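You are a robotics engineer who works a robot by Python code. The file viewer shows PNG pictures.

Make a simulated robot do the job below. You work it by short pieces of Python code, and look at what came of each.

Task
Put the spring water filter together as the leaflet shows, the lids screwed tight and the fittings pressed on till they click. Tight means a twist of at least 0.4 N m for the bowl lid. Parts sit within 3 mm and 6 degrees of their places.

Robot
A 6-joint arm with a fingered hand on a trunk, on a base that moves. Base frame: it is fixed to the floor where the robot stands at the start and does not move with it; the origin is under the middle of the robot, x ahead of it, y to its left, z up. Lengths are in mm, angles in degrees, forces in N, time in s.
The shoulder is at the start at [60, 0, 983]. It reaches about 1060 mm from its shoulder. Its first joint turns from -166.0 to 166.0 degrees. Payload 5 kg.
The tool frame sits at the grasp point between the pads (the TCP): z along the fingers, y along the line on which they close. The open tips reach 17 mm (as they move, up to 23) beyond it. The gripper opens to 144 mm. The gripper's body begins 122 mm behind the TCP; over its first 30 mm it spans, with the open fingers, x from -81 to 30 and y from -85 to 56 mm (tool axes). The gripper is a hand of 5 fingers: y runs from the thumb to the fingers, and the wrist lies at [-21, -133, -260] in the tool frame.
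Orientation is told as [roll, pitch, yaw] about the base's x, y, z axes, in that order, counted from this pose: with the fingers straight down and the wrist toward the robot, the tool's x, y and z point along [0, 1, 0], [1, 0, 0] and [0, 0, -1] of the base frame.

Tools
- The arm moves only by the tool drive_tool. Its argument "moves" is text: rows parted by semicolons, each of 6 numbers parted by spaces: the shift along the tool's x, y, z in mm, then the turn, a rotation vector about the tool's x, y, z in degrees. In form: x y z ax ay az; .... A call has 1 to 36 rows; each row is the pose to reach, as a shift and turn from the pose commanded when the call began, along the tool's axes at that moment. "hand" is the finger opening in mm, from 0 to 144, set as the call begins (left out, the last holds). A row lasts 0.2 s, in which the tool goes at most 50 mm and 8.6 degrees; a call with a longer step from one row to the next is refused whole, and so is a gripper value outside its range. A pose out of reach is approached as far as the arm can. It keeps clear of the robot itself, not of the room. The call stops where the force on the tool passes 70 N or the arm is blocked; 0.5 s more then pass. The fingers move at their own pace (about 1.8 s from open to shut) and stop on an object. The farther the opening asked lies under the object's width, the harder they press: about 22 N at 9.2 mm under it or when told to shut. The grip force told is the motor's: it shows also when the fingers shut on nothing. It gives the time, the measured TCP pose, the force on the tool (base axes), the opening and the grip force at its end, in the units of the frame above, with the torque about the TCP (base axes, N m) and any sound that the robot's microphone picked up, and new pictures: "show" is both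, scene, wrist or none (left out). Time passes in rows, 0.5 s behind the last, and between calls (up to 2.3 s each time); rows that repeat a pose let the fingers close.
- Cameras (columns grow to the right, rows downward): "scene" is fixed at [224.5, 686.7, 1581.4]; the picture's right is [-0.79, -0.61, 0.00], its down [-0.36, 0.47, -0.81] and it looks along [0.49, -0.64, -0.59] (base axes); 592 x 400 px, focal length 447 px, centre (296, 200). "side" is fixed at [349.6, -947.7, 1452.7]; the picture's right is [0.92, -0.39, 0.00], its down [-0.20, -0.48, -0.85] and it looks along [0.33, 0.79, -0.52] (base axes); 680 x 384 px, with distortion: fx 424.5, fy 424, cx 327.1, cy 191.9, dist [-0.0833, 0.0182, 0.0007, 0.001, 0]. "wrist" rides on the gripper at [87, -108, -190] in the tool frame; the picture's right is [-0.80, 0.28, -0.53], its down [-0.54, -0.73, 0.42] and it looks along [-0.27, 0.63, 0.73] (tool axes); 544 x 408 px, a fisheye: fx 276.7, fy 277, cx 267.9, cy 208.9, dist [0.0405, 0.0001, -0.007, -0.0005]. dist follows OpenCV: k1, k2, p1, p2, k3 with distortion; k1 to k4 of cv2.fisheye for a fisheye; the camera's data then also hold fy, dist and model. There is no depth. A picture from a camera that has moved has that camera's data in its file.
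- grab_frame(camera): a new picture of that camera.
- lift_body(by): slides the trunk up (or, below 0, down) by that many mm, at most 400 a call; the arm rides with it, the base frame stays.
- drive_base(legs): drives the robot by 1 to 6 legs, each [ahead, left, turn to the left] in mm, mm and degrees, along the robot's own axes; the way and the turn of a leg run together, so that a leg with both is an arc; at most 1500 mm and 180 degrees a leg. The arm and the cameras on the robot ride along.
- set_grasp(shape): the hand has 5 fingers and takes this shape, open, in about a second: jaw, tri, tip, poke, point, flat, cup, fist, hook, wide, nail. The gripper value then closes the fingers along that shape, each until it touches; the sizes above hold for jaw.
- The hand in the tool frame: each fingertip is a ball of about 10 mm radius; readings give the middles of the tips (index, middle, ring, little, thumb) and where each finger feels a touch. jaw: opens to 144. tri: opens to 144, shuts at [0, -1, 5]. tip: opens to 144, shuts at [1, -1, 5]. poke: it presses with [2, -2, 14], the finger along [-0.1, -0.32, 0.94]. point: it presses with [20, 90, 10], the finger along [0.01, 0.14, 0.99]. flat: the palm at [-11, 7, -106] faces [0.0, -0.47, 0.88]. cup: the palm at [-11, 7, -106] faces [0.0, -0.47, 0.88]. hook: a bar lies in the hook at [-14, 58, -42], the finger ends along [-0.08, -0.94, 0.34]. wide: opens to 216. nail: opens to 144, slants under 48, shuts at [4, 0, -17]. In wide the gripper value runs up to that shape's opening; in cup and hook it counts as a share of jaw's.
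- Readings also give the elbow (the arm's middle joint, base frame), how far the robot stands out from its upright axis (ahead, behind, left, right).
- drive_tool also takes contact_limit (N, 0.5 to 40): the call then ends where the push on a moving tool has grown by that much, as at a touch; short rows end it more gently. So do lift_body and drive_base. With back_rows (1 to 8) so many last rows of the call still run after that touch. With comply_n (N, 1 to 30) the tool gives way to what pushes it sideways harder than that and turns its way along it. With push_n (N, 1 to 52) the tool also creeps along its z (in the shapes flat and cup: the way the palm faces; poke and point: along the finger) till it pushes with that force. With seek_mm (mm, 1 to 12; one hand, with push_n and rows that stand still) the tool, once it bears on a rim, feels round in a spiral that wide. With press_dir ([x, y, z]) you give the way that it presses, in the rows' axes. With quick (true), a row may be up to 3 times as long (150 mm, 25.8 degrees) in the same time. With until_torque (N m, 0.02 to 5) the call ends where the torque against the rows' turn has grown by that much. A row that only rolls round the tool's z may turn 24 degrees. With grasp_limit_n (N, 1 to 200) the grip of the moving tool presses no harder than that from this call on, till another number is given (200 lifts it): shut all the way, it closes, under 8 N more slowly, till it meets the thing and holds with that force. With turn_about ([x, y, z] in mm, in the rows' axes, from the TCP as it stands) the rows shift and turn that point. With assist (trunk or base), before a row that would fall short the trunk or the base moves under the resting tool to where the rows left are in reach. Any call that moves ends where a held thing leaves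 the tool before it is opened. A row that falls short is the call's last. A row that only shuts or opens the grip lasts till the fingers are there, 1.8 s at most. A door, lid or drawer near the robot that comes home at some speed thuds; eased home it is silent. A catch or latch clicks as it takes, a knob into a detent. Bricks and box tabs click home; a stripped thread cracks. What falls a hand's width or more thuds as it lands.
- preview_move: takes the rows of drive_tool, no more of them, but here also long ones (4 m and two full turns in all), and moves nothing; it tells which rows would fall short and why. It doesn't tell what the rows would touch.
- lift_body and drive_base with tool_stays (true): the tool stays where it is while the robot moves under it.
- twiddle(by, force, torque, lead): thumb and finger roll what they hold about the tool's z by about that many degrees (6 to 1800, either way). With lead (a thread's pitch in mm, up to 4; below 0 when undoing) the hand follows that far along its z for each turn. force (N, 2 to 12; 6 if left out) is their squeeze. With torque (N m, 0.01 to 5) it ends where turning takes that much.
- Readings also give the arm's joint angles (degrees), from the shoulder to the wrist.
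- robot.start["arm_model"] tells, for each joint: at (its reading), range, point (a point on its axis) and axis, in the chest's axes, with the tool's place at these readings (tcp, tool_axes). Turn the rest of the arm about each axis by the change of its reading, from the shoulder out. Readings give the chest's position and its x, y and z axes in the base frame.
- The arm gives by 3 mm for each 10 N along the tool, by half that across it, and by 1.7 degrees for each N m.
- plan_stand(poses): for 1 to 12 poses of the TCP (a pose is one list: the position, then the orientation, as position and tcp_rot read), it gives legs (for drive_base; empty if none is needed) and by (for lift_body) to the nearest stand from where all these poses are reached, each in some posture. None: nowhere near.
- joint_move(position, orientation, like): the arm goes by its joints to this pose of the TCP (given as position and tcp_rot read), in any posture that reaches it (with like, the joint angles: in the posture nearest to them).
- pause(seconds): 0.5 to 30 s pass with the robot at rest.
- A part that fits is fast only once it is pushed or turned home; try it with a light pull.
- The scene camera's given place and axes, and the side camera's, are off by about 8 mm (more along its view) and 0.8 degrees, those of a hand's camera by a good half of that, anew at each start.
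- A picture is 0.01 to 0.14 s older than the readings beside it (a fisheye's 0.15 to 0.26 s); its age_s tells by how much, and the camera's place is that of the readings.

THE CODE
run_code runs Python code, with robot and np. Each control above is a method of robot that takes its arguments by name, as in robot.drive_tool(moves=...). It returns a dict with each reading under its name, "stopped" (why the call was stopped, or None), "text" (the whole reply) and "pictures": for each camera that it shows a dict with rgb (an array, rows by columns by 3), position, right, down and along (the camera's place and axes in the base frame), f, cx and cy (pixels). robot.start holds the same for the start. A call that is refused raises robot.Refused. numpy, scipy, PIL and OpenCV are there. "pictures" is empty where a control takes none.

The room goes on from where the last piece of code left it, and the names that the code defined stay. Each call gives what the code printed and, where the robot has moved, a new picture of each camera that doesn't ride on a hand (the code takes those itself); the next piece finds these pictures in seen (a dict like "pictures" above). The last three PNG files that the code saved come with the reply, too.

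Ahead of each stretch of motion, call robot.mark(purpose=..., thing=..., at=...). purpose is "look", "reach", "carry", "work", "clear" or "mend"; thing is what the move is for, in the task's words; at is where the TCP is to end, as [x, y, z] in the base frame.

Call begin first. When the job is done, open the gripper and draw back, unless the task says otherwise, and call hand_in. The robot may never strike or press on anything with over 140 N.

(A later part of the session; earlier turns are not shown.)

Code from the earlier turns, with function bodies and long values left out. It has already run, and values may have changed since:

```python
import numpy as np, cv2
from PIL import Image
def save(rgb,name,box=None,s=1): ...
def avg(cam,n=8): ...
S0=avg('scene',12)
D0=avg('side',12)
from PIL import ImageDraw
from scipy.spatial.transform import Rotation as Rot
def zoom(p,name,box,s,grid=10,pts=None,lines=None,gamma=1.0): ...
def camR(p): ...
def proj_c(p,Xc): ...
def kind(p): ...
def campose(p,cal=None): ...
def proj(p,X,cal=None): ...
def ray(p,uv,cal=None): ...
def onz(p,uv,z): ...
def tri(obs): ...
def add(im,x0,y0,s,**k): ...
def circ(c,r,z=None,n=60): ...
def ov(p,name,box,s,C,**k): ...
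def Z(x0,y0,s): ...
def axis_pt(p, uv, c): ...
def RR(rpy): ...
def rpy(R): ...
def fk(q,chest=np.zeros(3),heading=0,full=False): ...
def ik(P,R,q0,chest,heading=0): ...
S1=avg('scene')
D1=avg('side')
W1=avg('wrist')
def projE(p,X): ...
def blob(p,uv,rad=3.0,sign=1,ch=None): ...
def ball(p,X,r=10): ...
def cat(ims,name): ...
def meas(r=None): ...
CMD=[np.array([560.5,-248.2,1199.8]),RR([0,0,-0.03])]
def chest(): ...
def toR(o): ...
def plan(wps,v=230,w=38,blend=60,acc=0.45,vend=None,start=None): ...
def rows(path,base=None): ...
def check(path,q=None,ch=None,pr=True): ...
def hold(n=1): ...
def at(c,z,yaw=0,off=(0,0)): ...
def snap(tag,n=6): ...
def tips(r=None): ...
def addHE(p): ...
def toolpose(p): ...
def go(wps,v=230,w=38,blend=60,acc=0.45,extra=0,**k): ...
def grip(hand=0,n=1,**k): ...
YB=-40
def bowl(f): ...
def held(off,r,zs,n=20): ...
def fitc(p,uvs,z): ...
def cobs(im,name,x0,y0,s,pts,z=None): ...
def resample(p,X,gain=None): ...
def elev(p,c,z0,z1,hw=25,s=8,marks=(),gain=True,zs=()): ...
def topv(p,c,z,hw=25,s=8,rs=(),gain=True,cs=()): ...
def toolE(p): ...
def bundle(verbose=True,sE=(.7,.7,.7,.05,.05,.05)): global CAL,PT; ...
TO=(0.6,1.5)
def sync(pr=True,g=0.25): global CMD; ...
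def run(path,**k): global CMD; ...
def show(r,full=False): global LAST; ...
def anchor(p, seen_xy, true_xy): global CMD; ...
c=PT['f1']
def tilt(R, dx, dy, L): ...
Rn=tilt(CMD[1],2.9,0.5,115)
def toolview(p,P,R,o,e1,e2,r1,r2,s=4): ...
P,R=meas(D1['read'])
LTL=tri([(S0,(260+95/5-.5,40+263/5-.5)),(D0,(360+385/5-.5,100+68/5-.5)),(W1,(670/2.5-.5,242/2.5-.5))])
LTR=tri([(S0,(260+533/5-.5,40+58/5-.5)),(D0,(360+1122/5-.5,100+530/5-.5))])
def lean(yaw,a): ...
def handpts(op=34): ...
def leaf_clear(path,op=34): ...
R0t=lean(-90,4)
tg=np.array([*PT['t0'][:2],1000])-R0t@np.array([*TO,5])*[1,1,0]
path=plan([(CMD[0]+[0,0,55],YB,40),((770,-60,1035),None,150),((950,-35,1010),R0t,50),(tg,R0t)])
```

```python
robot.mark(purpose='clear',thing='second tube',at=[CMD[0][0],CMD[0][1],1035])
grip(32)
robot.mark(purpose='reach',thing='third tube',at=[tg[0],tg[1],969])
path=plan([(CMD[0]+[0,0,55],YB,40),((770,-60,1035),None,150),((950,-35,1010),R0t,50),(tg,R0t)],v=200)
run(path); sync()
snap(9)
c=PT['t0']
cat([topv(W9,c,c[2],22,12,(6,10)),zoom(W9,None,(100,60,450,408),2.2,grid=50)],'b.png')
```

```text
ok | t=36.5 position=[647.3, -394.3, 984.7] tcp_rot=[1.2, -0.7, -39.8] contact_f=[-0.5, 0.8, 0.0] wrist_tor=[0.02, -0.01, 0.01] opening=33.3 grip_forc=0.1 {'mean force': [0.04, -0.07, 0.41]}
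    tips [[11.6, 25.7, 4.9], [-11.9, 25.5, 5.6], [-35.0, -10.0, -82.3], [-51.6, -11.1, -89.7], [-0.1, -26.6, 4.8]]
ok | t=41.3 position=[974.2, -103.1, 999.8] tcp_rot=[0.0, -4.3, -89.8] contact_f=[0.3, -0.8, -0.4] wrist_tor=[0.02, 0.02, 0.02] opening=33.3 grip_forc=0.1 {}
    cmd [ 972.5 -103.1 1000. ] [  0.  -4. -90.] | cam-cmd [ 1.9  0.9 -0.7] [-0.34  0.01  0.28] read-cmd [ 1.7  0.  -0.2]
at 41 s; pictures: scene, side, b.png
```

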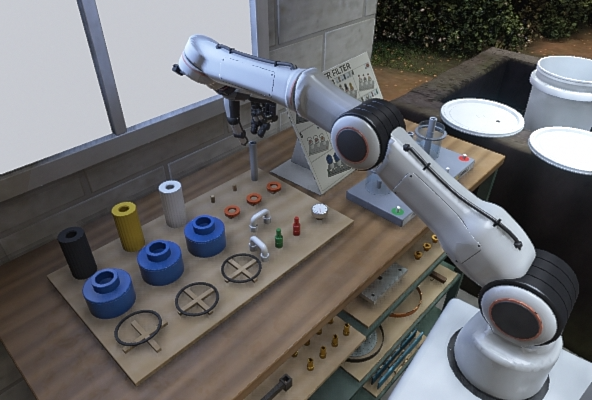

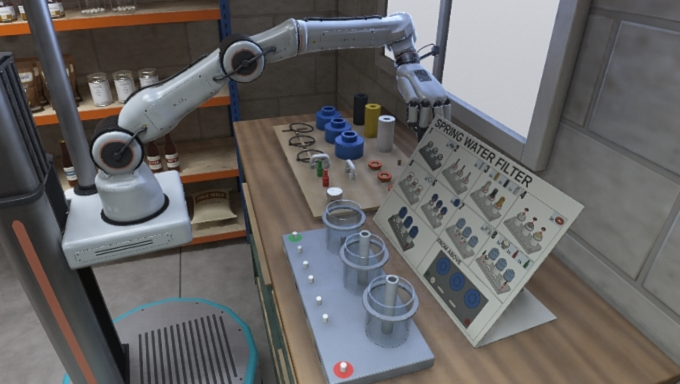

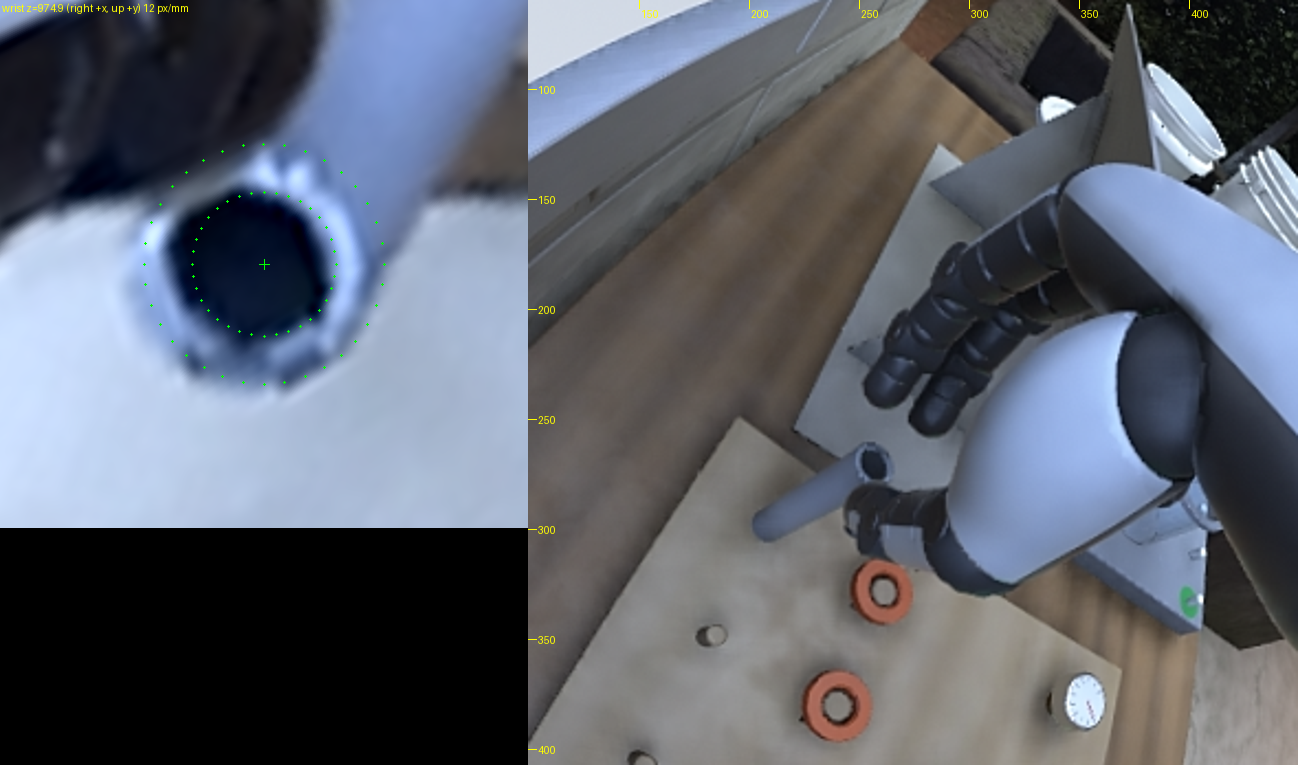

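```python
anchor(W9,PT['t0'][:2]+[-1.4,-0.2],PT['t0'])
go([(tg-[0,0,30.5],R0t)],v=100)
r=grip(0,grasp_limit_n=10)
assert r['opening']>5 and sum(t is not None for t in r['touch'])==3
Rb=lean(-50,4)
def place(c,z,R,off): return np.array([c[0],c[1],z])-R@np.array(off,float)*[1,1,0]
tg2=place(PT['f0'],1019,Rb,(*TO,5))
robot.mark(purpose='carry',thing='third tube',at=[tg2[0],tg2[1],983])
P=CMD[0]
path=plan([(P+[0,0,42],R0t,15),((935,-50,1040),R0t,50),((760,-100,1105),None,120),((tg2[0],tg2[1],1105),Rb,35),(tg2,Rb)],v=200)
check(path); lc=leaf_clear(path,10); print(lc); assert lc.min()>15
run(path); sync()
snap(10); c=PT['f0']
cat([elev(p,c,860,1030,25,7,(5.5,10)) for p in (D10,S10,W10)],'a.png')
zoom(W9,'b.png',(170,240,430,408),5.5,pts=[proj(W9,PT[n])[0] for n in PT])
```

```text
anchor [ 975.8 -102.1  999.6] was [ 972.9 -103.   999.9]
ok | t=42.4 position=[971.7, -105.0, 969.2] tcp_rot=[0.1, -4.0, -90.1] contact_f=[0.0, 0.0, -0.1] wrist_tor=[0.0, -0.02, 0.01] opening=33.3 grip_forc=0.1 {}
    cmd [ 972.5 -103.1  969.5] [  0.  -4. -90.] | cam-cmd [-0.1 -0.4 -0.7] [-0.13 -0.08 -0.15] read-cmd [-0.8 -1.9 -0.3]
ok | t=44.1 position=[971.8, -105.0, 969.3] tcp_rot=[0.2, -4.2, -90.2] contact_f=[-0.2, 0.2, 0.9] wrist_tor=[-0.06, 0.01, 0.0] opening=11.7 grip_forc=7.8 {'mean force': [0.05, -0.14, 0.32], 'touch': [[6.0, 10.9, 5.1], [-6.6, 8.1, 5.1], None, None, [2.2, -6.6, 5.7]]}
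    tips [[11.6, 16.0, 5.8], [-12.1, 15.3, 5.1], [-34.4, -9.1, -84.7], [-51.3, -9.8, -92.8], [0.8, -16.1, 4.3]]
rows 17 err 0.0 maxstep [ 7. 10.  0. 14. 10.  8. 12.] min q5 31 min q3 37 end [ 38.  -5.   0. 119. -26.  31.  18.]
[ 28.  27.  31.  45.  48.  60.  81. 101. 121. 142. 159. 173. 187. 191. 174. 162. 158.]
ok | t=48.5 position=[662.1, -265.7, 1018.0] tcp_rot=[0.1, -3.9, -49.9] contact_f=[-0.4, -0.3, 0.1] wrist_tor=[-0.01, 0.02, -0.01] opening=12.3 grip_forc=9.4 {'touch': [[6.2, 9.9, 4.4], [-8.0, 8.2, 3.8], None, None, [1.4, -7.7, 3.8]]}
    cmd [ 662.2 -267.  1019. ] [  0.  -4. -50.] | cam-cmd [-1.6  0.8 -1.4] [ 0.12 -0.03 -0.08] read-cmd [-0.1  1.3 -1. ]
at 49 s; pictures: scene, side, a.png, b.png
```

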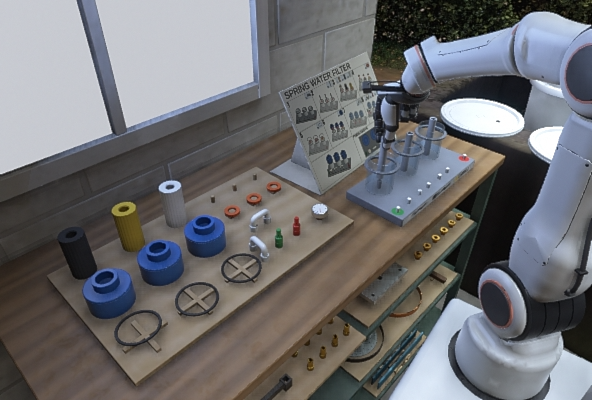

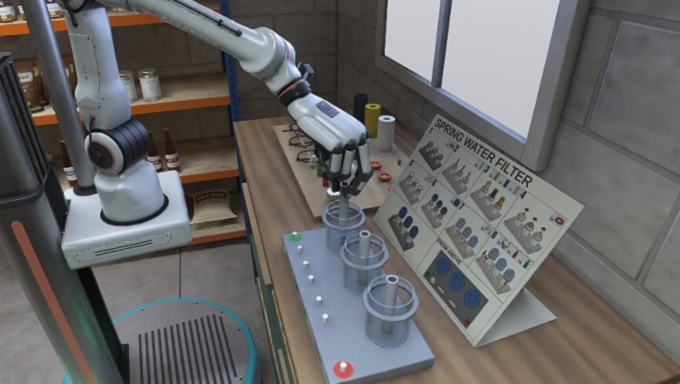

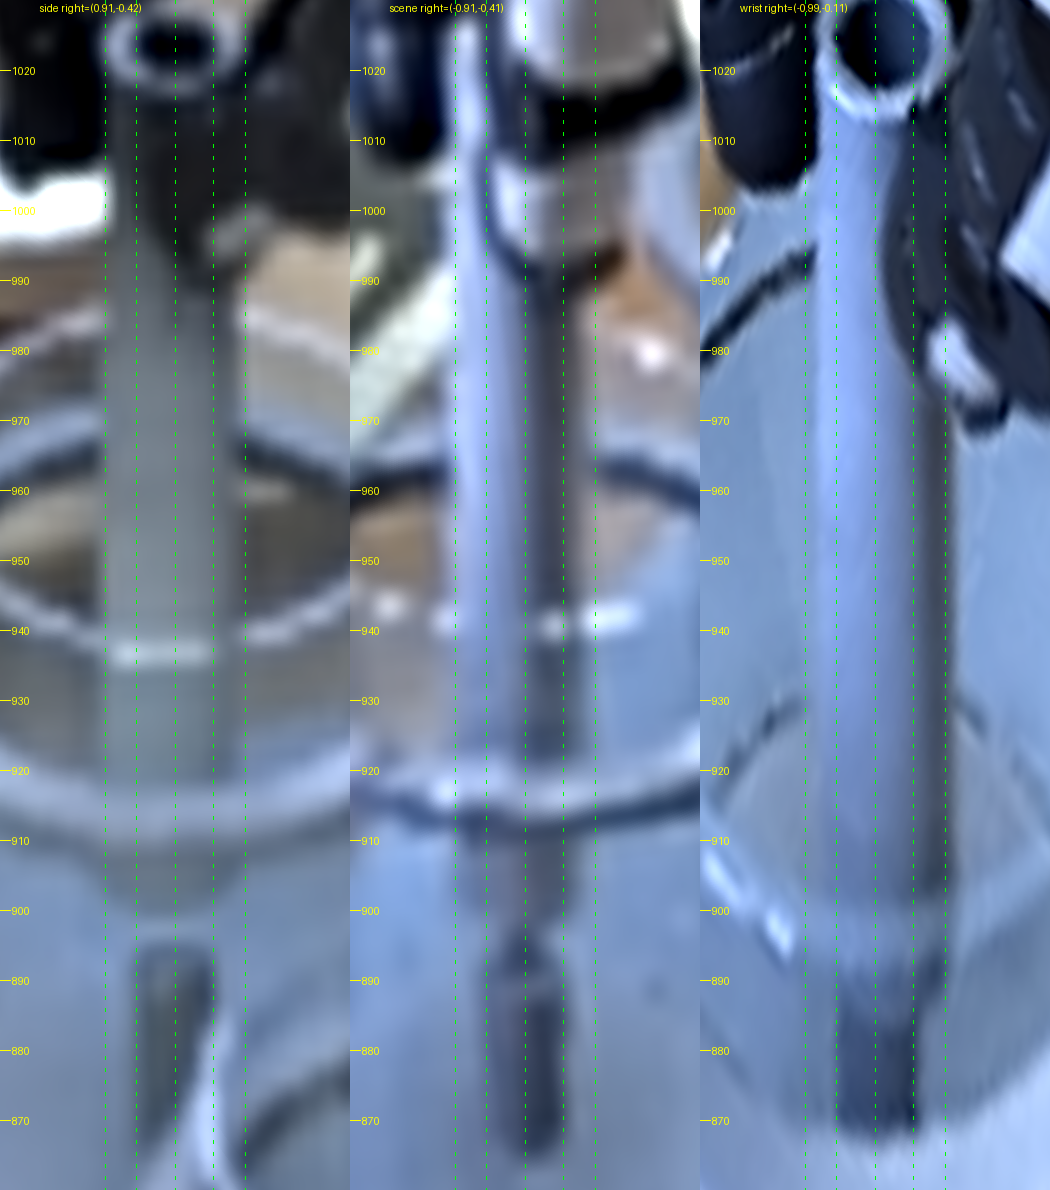

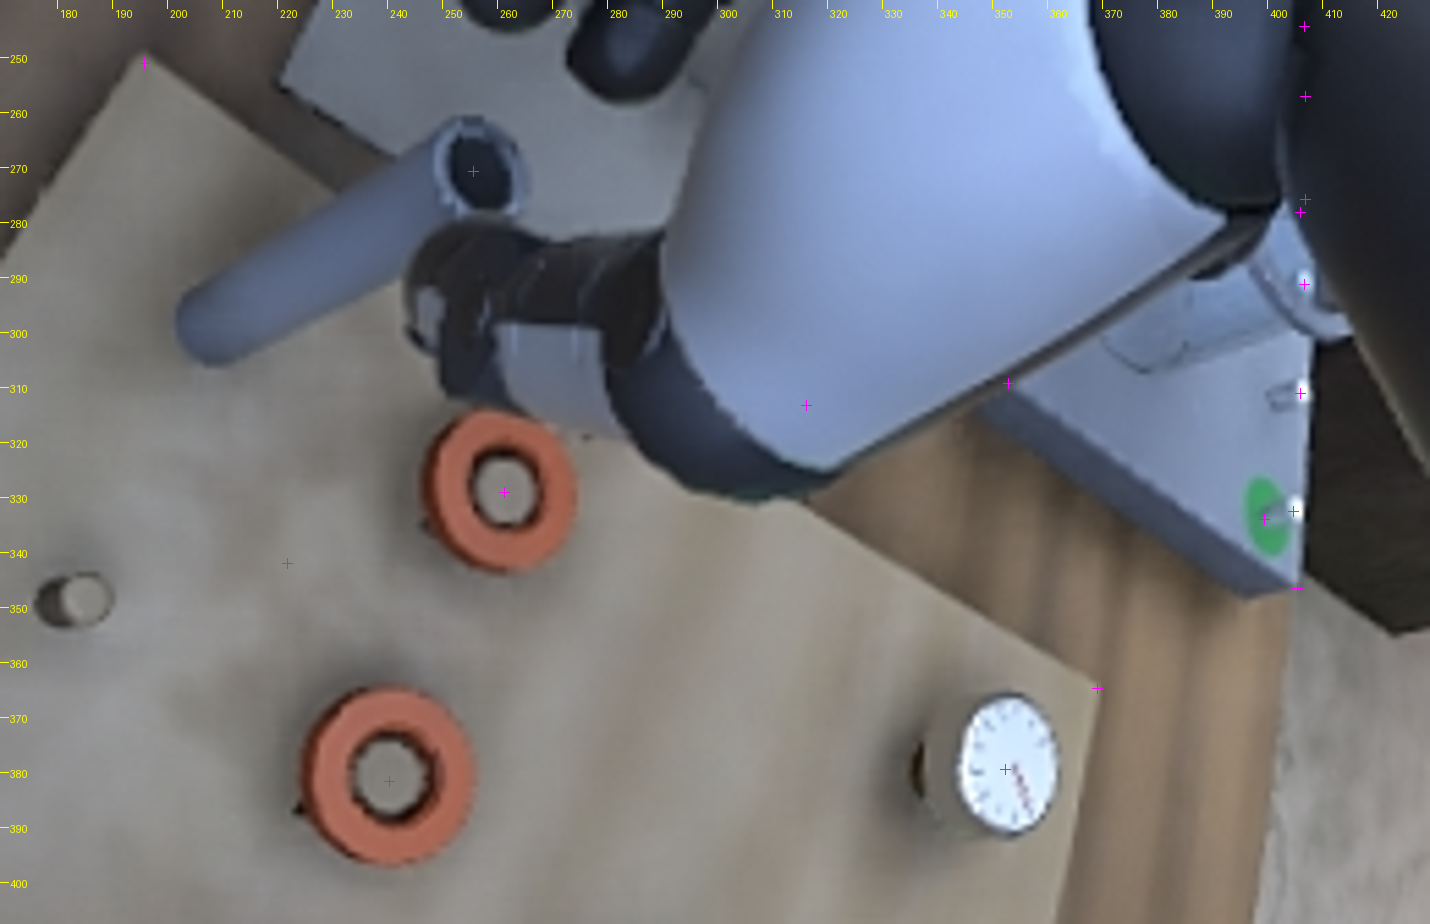

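```python
P=CMD[0].copy(); Rn=CMD[1]
r=go([(P+[0.5,-1.0,-4],Rn,2),(P+[0.5,-1.0,-38],Rn)],v=25,w=6,acc=0.2,contact_limit=3)
snap(11)
cat([elev(p,c,855,1000,25,7,(5.5,10)) for p in (D11,S11,W11)],'a.png')
add('W9',170,240,5.5,t0=(481,172),w0=(503,487),w1=(392,776),ga=(1008,764),s0=(1297,508),s1=(1303,391),gd=(1265,516),pFR=(1099,686))
bundle()
```

```text
STOP stopped in row 5: the force on the tool changed by as much as was asked; the commanded pose now lies on the row's line, as far along as the tool got | t=49.9 position=[660.4, -267.8, 1006.9] tcp_rot=[0.1, -3.9, -49.9] contact_f=[0.2, -0.5, -0.2] wrist_tor=[-0.04, 0.02, -0.02] opening=13.5 grip_forc=7.7 {'touch': [[5.3, 10.0, 3.5], [-6.4, 8.0, 4.0], None, None, [-0.2, -7.1, 3.9]], 'stopped in row 5': "the force on the tool changed by as much as was asked; the commanded pose now lies on the row's line, as far along as the tool got"}
t: 49.9
position: [660.4, -267.8, 1006.9]
tcp_rot: [0.1, -3.9, -49.9]
contact_force: [0.2, -0.5, -0.2]
wrist_torque: [-0.04, 0.02, -0.02]
opening: 13.5
grip_force: 7.7
shape: tri
fingertips: [[12.0, 14.0, 5.5], [-11.4, 14.6, 3.6], [-35.3, -6.7, -93.1], [-53.1, -7.5, -99.8], [-0.8, -16.4, 2.6]]
touch: [[5.3, 10.0, 3.5], [-6.4, 8.0, 4.0], -, -, [-0.2, -7.1, 3.9]]
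joint angles: [37.7, -4.0, 0.0, 119.4, -26.2, 29.6, 18.9]
elbow: [242.6, 69.1, 1400.1]
joints allow a turn about the tool's z of: [210.0, 0.0]
trunk travel left (down, up): [-452.0, 138.0]
robot x, y, heading: [168.9, 85.8, 0.1]
stands out: [546.0, 319.0, 319.0, 423.0]
chest position: [169.9, 79.3, 1042.3]
chest axes: [[1.0, 0.0, -0.0005], [0.0, 1.0, 0.0003], [0.0005, -0.0003, 1.0]]
stopped in row 5: the force on the tool changed by as much as was asked; the commanded pose now lies on the row's line, as far along as the tool got
    cmd [ 660.4 -267.8 1006.9] [  0.1  -3.9 -49.9] | cam-cmd [ 2.3 -0.7  0.9] [-0.02 -0.05 -0.07] read-cmd [0. 0. 0.]
S0 rms 0.16 [] 
D0 rms 0.16 [] 
W0 rms 0.14 [] [-0.64 -0.59  0.01  0.03 -0.02  0.03]
W1 rms 0.11 [] [ 0.18  0.07  0.78 -0.01  0.02 -0.02]
W9 rms 0.12 [] [-0.21  0.33 -0.33 -0.03 -0.01  0.01]
W4 rms 0.07 [] [ 1.15 -0.17  0.16  0.01  0.02 -0.01]
W2 rms 0.09 [] [-0.45  0.22 -0.66  0.01 -0.02 -0.01]
  fix W2 [0.6 0.5]
  fix W2 [-0.4 -0.1]
  touch t2 [ 0.2 -0.4]
  touch f2 [-0.6 -0.1]
{'scene': [0.66, -5.74, 22.73, -0.6, 0.32, -0.1], 'side': [-0.98, 0.25, 7.24, 0.3, -0.43, -0.38], 'wrist': [-0.91, 2.36, -4.1, -0.09, -0.18, 0.03]}
s0 [573.4, -203.4, 881.8]; s1 [567.5, -255.2, 881.7]; s2 [561.8, -307.8, 881.7]; s3 [556.9, -352.3, 881.7]; s4 [550.3, -411.7, 881.7]; s5 [545.2, -456.5, 881.7]; s6 [534.0, -560.2, 881.6]; gd [573.7, -203.4, 868.5]; rd [534.0, -560.2, 868.6]; bFL [549.0, -182.5, 868.4]; bBL [725.2, -200.8, 868.4]; f0 [663.5, -268.2, 942.9]; f1 [650.1, -392.9, 942.9]; f2 [636.3, -517.3, 942.9]; t0 [971.8, -104.8, 975.1]; t1 [980.7, -30.6, 975.0]; t2 [988.9, 43.6, 975.0]; w0 [894.6, -96.4, 870.1]; w1 [901.0, -22.2, 870.2]; w2 [909.1, 52.5, 870.2]; ga [725.4, -73.5, 884.7]; red [734.4, 11.1, 906.1]; grn [740.8, 70.3, 906.1]; l0 [879.2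, 170.8, 925.0]; l1 [891.9, 289.0, 925.1]; cw [1000.5, 157.6, 963.0]; pFR [651.1, -119.7, 854.8]; pFL [715.6, 492.9, 854.8]; o0 [755.1, 183.9, 864.4]; o1 [766.7, 303.5, 864.4]; o2 [804.5, 420.4, 862.2]; lf [788.0, -173.0, 844.5]; l2 [904.5, 408.0, 925.0]; cy [1014.4, 276.0, 963.0]; ck [1026.5, 394.6, 963.1]
at 50 s; pictures: scene, side, a.png
```

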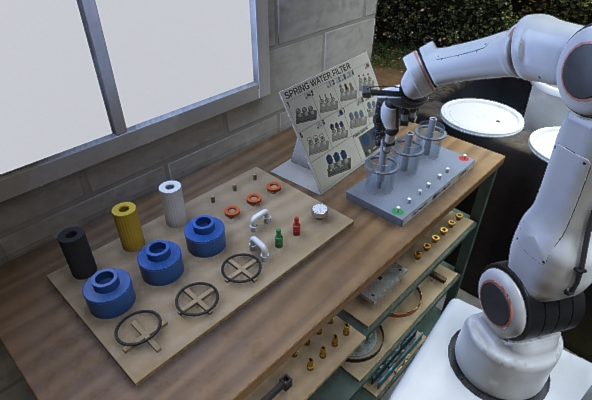

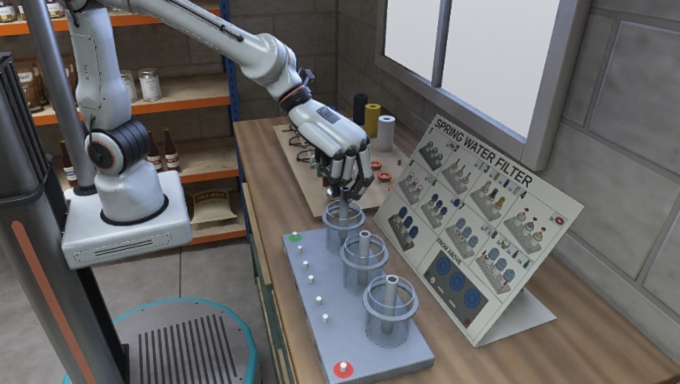

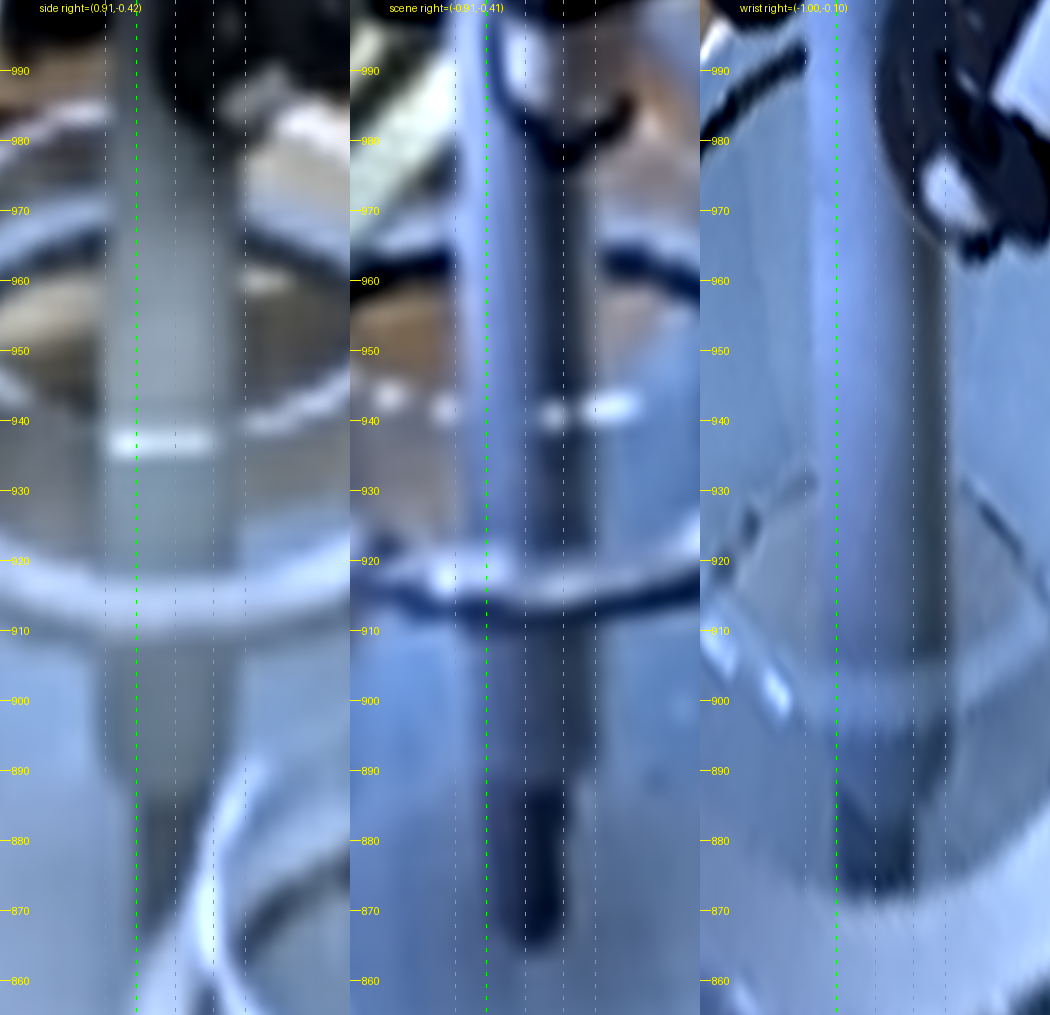

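```python
robot.mark(purpose='mend',thing='third tube',at=[CMD[0][0]+1.5,CMD[0][1]+.5,983])
P=CMD[0].copy(); Rn=CMD[1]
r=go([(P+[1.4,0.5,1.0],Rn,0.5),(P+[1.4,0.5,-27],Rn)],v=18,w=6,acc=0.3,contact_limit=3)
snap(11)
cat([elev(p,c,855,1000,25,7,(5.5,10)) for p in (D11,S11,W11)],'a.png')
```

```text
STOP stopped in row 10: the force on the tool changed by as much as was asked; the commanded pose now lies on the row's line, as far along as the tool got | t=52.9 position=[663.1, -268.1, 982.1] tcp_rot=[0.1, -4.0, -50.2] contact_f=[-0.4, 0.7, 0.7] wrist_tor=[-0.03, 0.0, 0.0] opening=12.1 grip_forc=9.7 {'touch': [[6.5, 9.8, 5.0], [-7.4, 8.0, 4.7], None, None, [0.6, -7.2, 3.9]], 'stopped in row 10': "the force on the tool changed by as much as was asked; the commanded pose now lies on the row's line, as far along as the tool got"}
t: 52.9
position: [663.1, -268.1, 982.1]
tcp_rot: [0.1, -4.0, -50.2]
contact_force: [-0.4, 0.7, 0.7]
wrist_torque: [-0.03, 0.0, 0.0]
opening: 12.1
grip_force: 9.7
shape: tri
fingertips: [[12.1, 14.3, 5.2], [-12.6, 14.4, 4.8], [-35.3, -6.7, -93.1], [-53.1, -7.5, -99.8], [-0.1, -16.0, 3.9]]
touch: [[6.5, 9.8, 5.0], [-7.4, 8.0, 4.7], -, -, [0.6, -7.2, 3.9]]
joint angles: [37.6, -2.2, 0.0, 121.3, -28.2, 25.6, 23.3]
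elbow: [251.1, 65.1, 1398.6]
joints allow a turn about the tool's z of: [210.0, 0.0]
trunk travel left (down, up): [-452.0, 138.0]
robot x, y, heading: [168.9, 85.8, 0.1]
stands out: [548.0, 319.0, 319.0, 423.0]
chest position: [169.8, 79.3, 1042.4]
chest axes: [[1.0, 0.0, -0.0004], [0.0, 1.0, 0.0003], [0.0004, -0.0003, 1.0]]
stopped in row 10: the force on the tool changed by as much as was asked; the commanded pose now lies on the row's line, as far along as the tool got
    cmd [ 663.1 -268.1  982.1] [  0.1  -4.  -50.2] | cam-cmd [-0.1  1.1 -0.1] [0.11 0.05 0.2 ] read-cmd [0. 0. 0.]
at 53 s; pictures: scene, side, a.png
```

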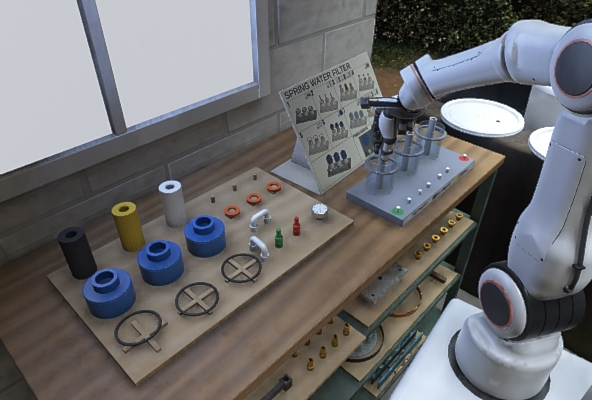

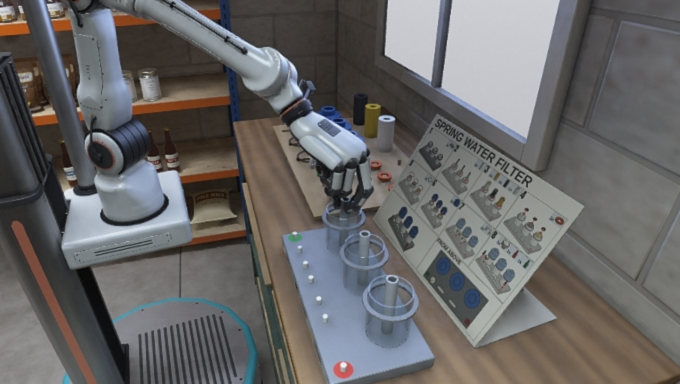

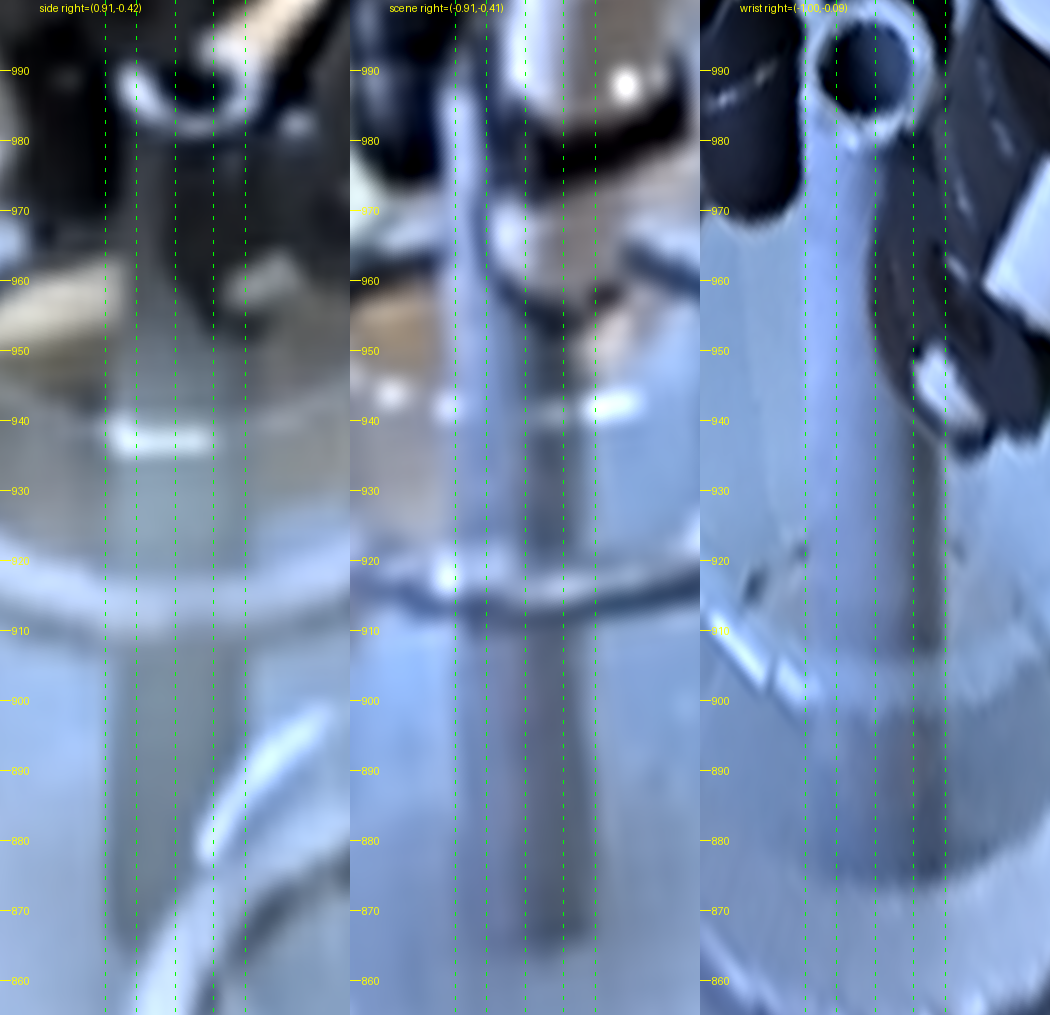

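```python
CO=(0.0,0.5,5)
robot.mark(purpose='clear',thing='third tube',at=[CMD[0][0],CMD[0][1],1030])
grip(32)
Rc=lean(5,2)
tg=place(PT['cy'],995,Rc,CO)
robot.mark(purpose='reach',thing='yellow cartridge',at=[tg[0],tg[1],962])
path=plan([(CMD[0]+[0,0,55],CMD[1],40),((780,-40,1050),None,120),(tg+[-10,-10,35],Rc,35),(tg,Rc)])
check(path); lc=leaf_clear(path,70); print(lc); assert lc.min()>15
r=run(path,hand=72); sync(); print(r['fingertips'])
snap(12); c=PT['cy']
cat([topv(W12,c,c[2],35,10,(11,13,27)),zoom(W12,None,(0,100,400,408),2.2,grid=50,pts=[proj(W12,PT[n])[0] for n in PT])],'b.png')
ims=[]
for f in ('f0','f1','f2'):
    ims+=[topv(D12,PT[f],988.5,18,7,(6,10)),topv(S12,PT[f],988.5,18,7,(6,10))]
cat(ims,'a.png')
```

```text
ok | t=54.4 position=[663.2, -268.1, 981.6] tcp_rot=[0.1, -3.9, -50.1] contact_f=[0.7, -0.8, 0.0] wrist_tor=[0.0, 0.01, -0.01] opening=32.2 grip_forc=0.0 {'mean force': [-0.14, -0.04, 0.34]}
    tips [[12.4, 25.4, 6.2], [-12.8, 25.7, 6.1], [-35.0, -10.6, -81.1], [-52.3, -11.3, -90.6], [0.0, -26.7, 4.0]]
rows 18 err 0.0 maxstep [5. 6. 0. 9. 2. 5. 5.] min q5 26 min q3 62 end [-14.  39.   0.  62. -21.  47.   2.]
[127. 140. 133. 115.  98.  86.  89. 107. 137. 166. 186. 214. 248. 287. 329. 367. 381. 383.]
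ok | t=59.1 position=[1013.9, 273.7, 993.6] tcp_rot=[-0.5, -2.0, 4.8] contact_f=[0.1, 0.0, 0.4] wrist_tor=[0.01, -0.02, 0.02] opening=69.6 grip_forc=0.1 {}
    cmd [1013.8  275.9  995. ] [-0. -2.  5.] | cam-cmd [ 1.9 -1.9  0.6] [-0.4  -0.22 -0.25] read-cmd [ 0.1 -2.2 -1.4]
[[12.2, 46.0, 6.1], [-13.3, 46.5, 6.2], [-35.5, -9.1, -78.7], [-51.7, -11.6, -88.6], [0.8, -47.4, 4.8]]
at 59 s; pictures: scene, side, b.png, a.png
```

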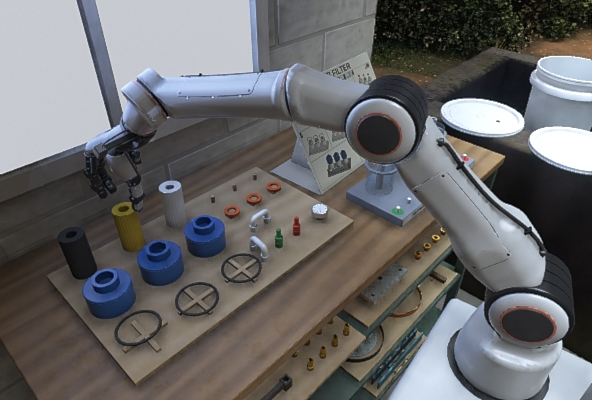

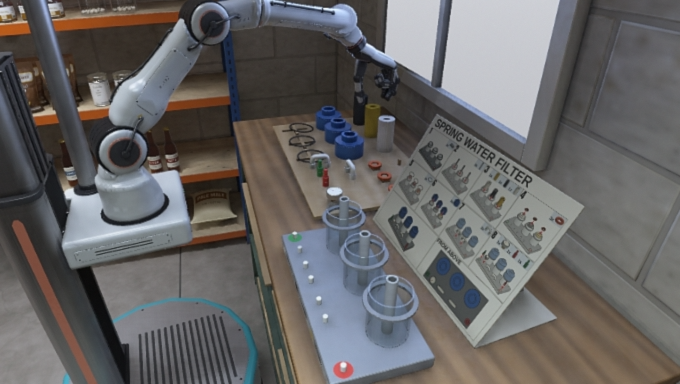

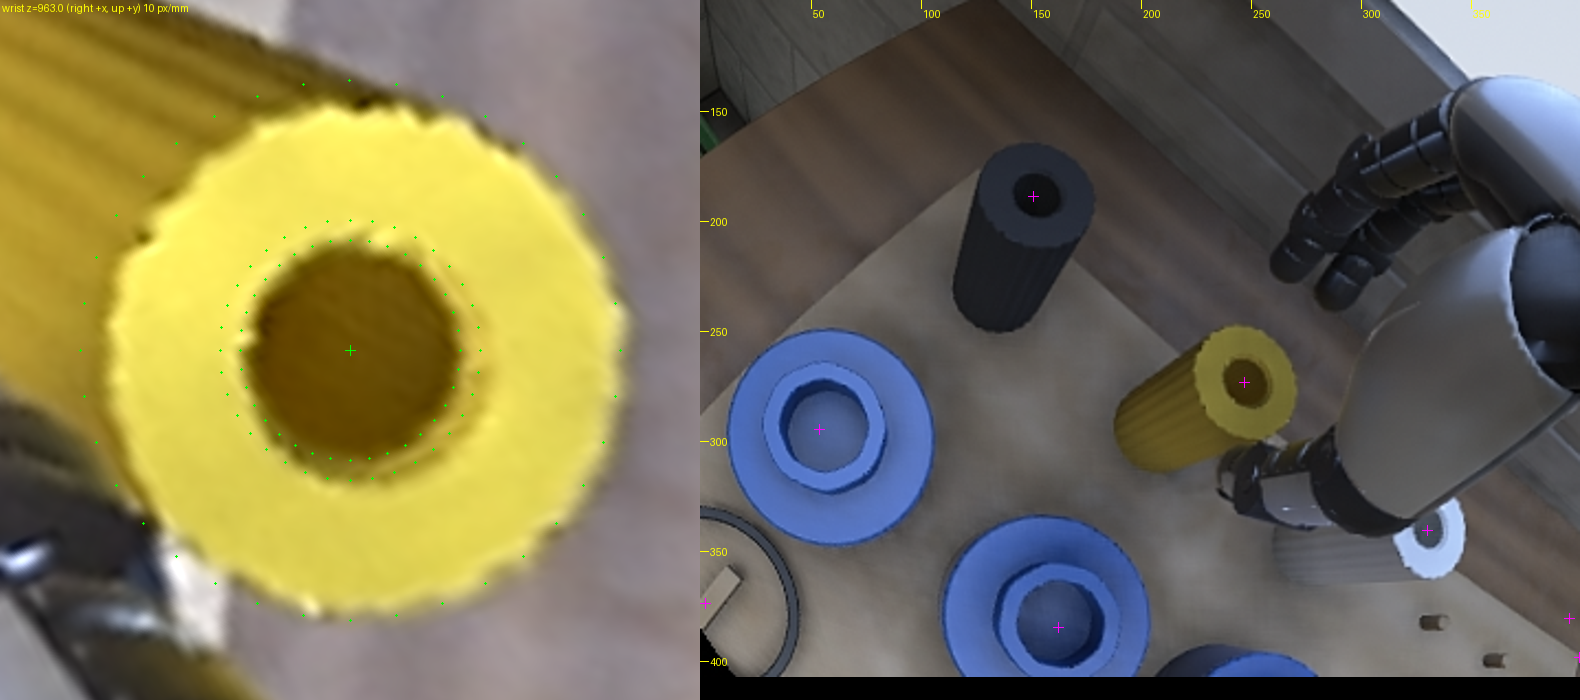

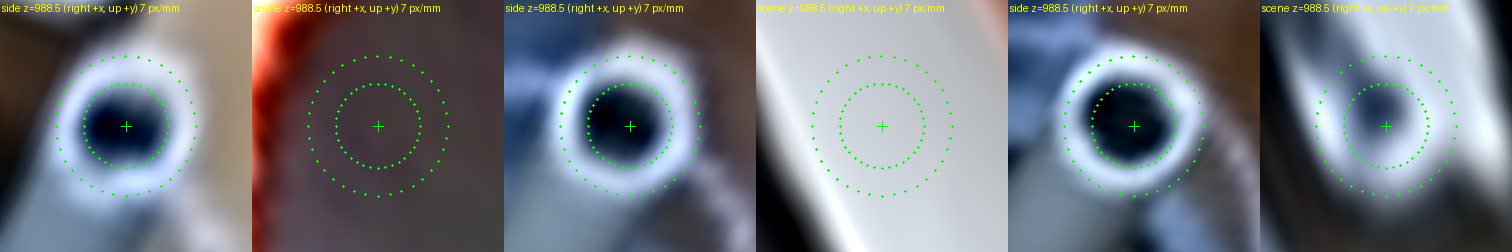

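```python
anchor(W12,PT['cy'][:2]+[1.8,-1.0],PT['cy'])
go([(tg-[0,0,33.5],Rc)],v=100,hand=66)
r=grip(0,grasp_limit_n=14)
assert r['opening']>35 and sum(t is not None for t in r['touch'])==3
Rb=lean(-40,2)
tg2=place(PT['f2'],1104,Rb,CO)
robot.mark(purpose='carry',thing='yellow cartridge',at=[tg2[0],tg2[1],977])
P=CMD[0]
path=plan([(P+[0,0,110],Rc,45),((800,100,1115),None,120),((690,-280,1122),None,120),((tg2[0],tg2[1],1122),Rb,15),(tg2,Rb)],v=230)
check(path); lc=leaf_clear(path,50); print(lc.min()); assert lc.min()>15
run(path); sync()
snap(13); c=PT['f2']
cat([elev(p,c,940,1120,40,6,(10,26)) for p in (D13,S13,W13)],'a.png')
```

```text
anchor [1013.9  275.   995.2] was [1014.   275.4  994.9]
ok | t=60.3 position=[1015.7, 276.6, 963.1] tcp_rot=[0.0, -1.7, 4.9] contact_f=[0.3, 0.0, 0.7] wrist_tor=[0.01, 0.01, 0.01] opening=65.9 grip_forc=0.0 {}
    cmd [1013.8  275.9  961.5] [-0. -2.  5.] | cam-cmd [1.2 0.8 1. ] [ 0.04  0.3  -0.2 ] read-cmd [1.9 0.7 1.6]
ok | t=61.6 position=[1014.1, 276.5, 961.4] tcp_rot=[0.0, -1.7, 4.9] contact_f=[0.5, -0.6, 0.4] wrist_tor=[-0.02, 0.01, 0.01] opening=46.0 grip_forc=3.1 {'mean force': [0.03, -0.06, -0.18], 'touch': [None, [-8.5, 20.7, 6.1], None, None, [0.8, -27.6, 4.6]]}
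    tips [[12.9, 31.0, 4.9], [-11.7, 29.3, 6.9], [-35.0, -10.0, -78.4], [-50.8, -12.7, -88.1], [0.6, -38.0, 4.5]]
Traceback (most recent call last):
  File "code31", line 5, in <module>
    assert r['opening']>35 and sum(t is not None for t in r['touch'])==3
           ^^^^^^^^^^^^^^^^^^^^^^^^^^^^^^^^^^^^^^^^^^^^^^^^^^^^^^^^^^^^^
AssertionError
at 62 s; pictures: scene, side
```

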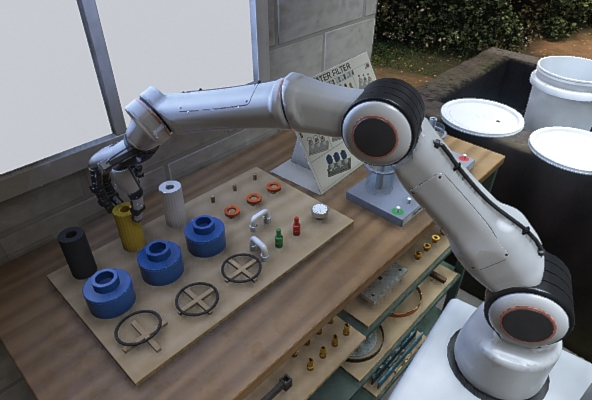

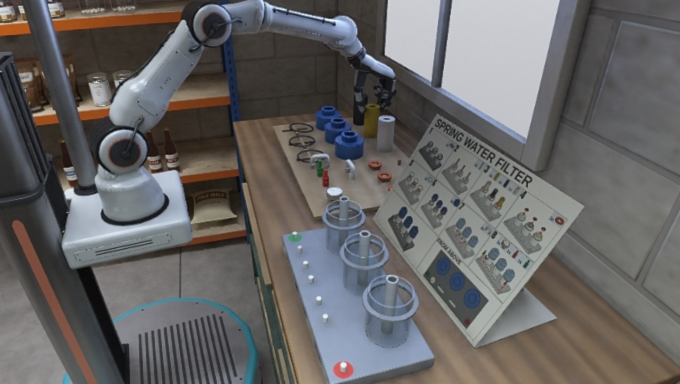

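```python
r=robot.pause(seconds=0.5); show(r); print(r['fingertips'])
snap(13); c=PT['cy']
cat([topv(W13,c,c[2],45,8,(11,13,26)),elev(S13,c,850,990,45,5,(26,))],'b.png')
```

```text
ok | t=62.1 position=[1013.2, 277.2, 961.1] tcp_rot=[0.0, -1.7, 4.9] contact_f=[-0.1, 0.0, 0.3] wrist_tor=[0.02, 0.01, 0.0] opening=45.0 grip_forc=14.1 {'mean force': [0.24, 0.22, 0.14], 'touch': [[8.3, 23.3, 5.3], [-9.2, 21.4, 4.7], None, None, [0.5, -25.4, 4.2]]}
[[11.8, 29.6, 4.7], [-12.3, 29.2, 4.8], [-35.0, -10.0, -82.3], [-51.5, -12.6, -91.7], [0.8, -34.8, 4.1]]
at 62 s; pictures: scene, side, b.png
```

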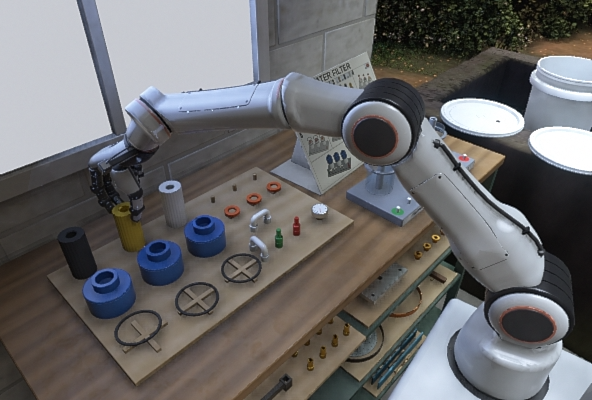

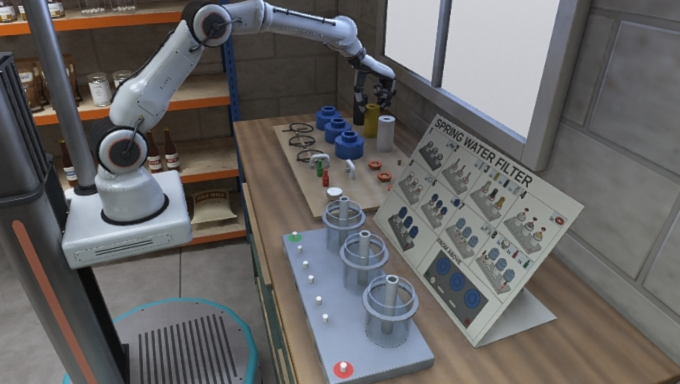

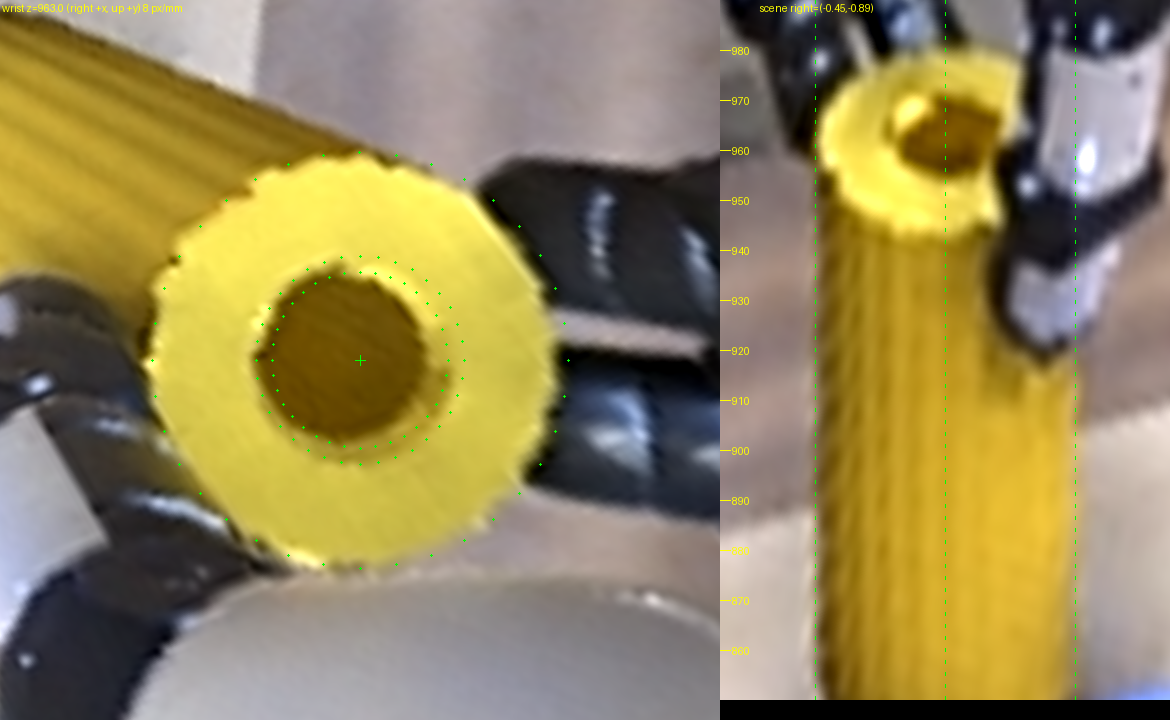

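```python
CO=(0.2,-0.6,5)
Rb=lean(-40,2)
tg2=place(PT['f2'],1104,Rb,CO)
robot.mark(purpose='carry',thing='yellow cartridge',at=[tg2[0],tg2[1],977])
P=CMD[0]
path=plan([(P+[0,0,110],Rc,45),((800,100,1115),None,120),((690,-280,1122),None,120),((tg2[0],tg2[1],1122),Rb,15),(tg2,Rb)],v=230)
check(path); lc=leaf_clear(path,50); print(lc.min()); assert lc.min()>15
run(path); sync()
snap(14); c=PT['f2']
cat([elev(p,c,930,1120,40,6,(10,26)) for p in (D14,S14,W14)],'a.png')
```

```text
rows 25 err 0.0 maxstep [ 6.  8.  0. 10.  3.  6.  5.] min q5 43 min q3 57 end [ 62.  25.   0.  69.   2.  59. -44.]
133.0
ok | t=68.2 position=[638.0, -516.5, 1102.0] tcp_rot=[-0.1, -2.2, -39.8] contact_f=[0.4, 1.1, 0.2] wrist_tor=[-0.04, -0.03, 0.02] opening=43.2 grip_forc=14.2 {'touch': [[9.2, 22.4, 5.0], [-9.1, 22.1, 5.1], None, None, [0.5, -26.6, 3.4]]}
    cmd [ 636.5 -517.8 1104. ] [ -0.  -2. -40.] | cam-cmd [ 0.5  1.2 -2.2] [-0.29  0.09  0.14] read-cmd [ 1.5  1.3 -2. ]
at 68 s; pictures: scene, side, a.png
```

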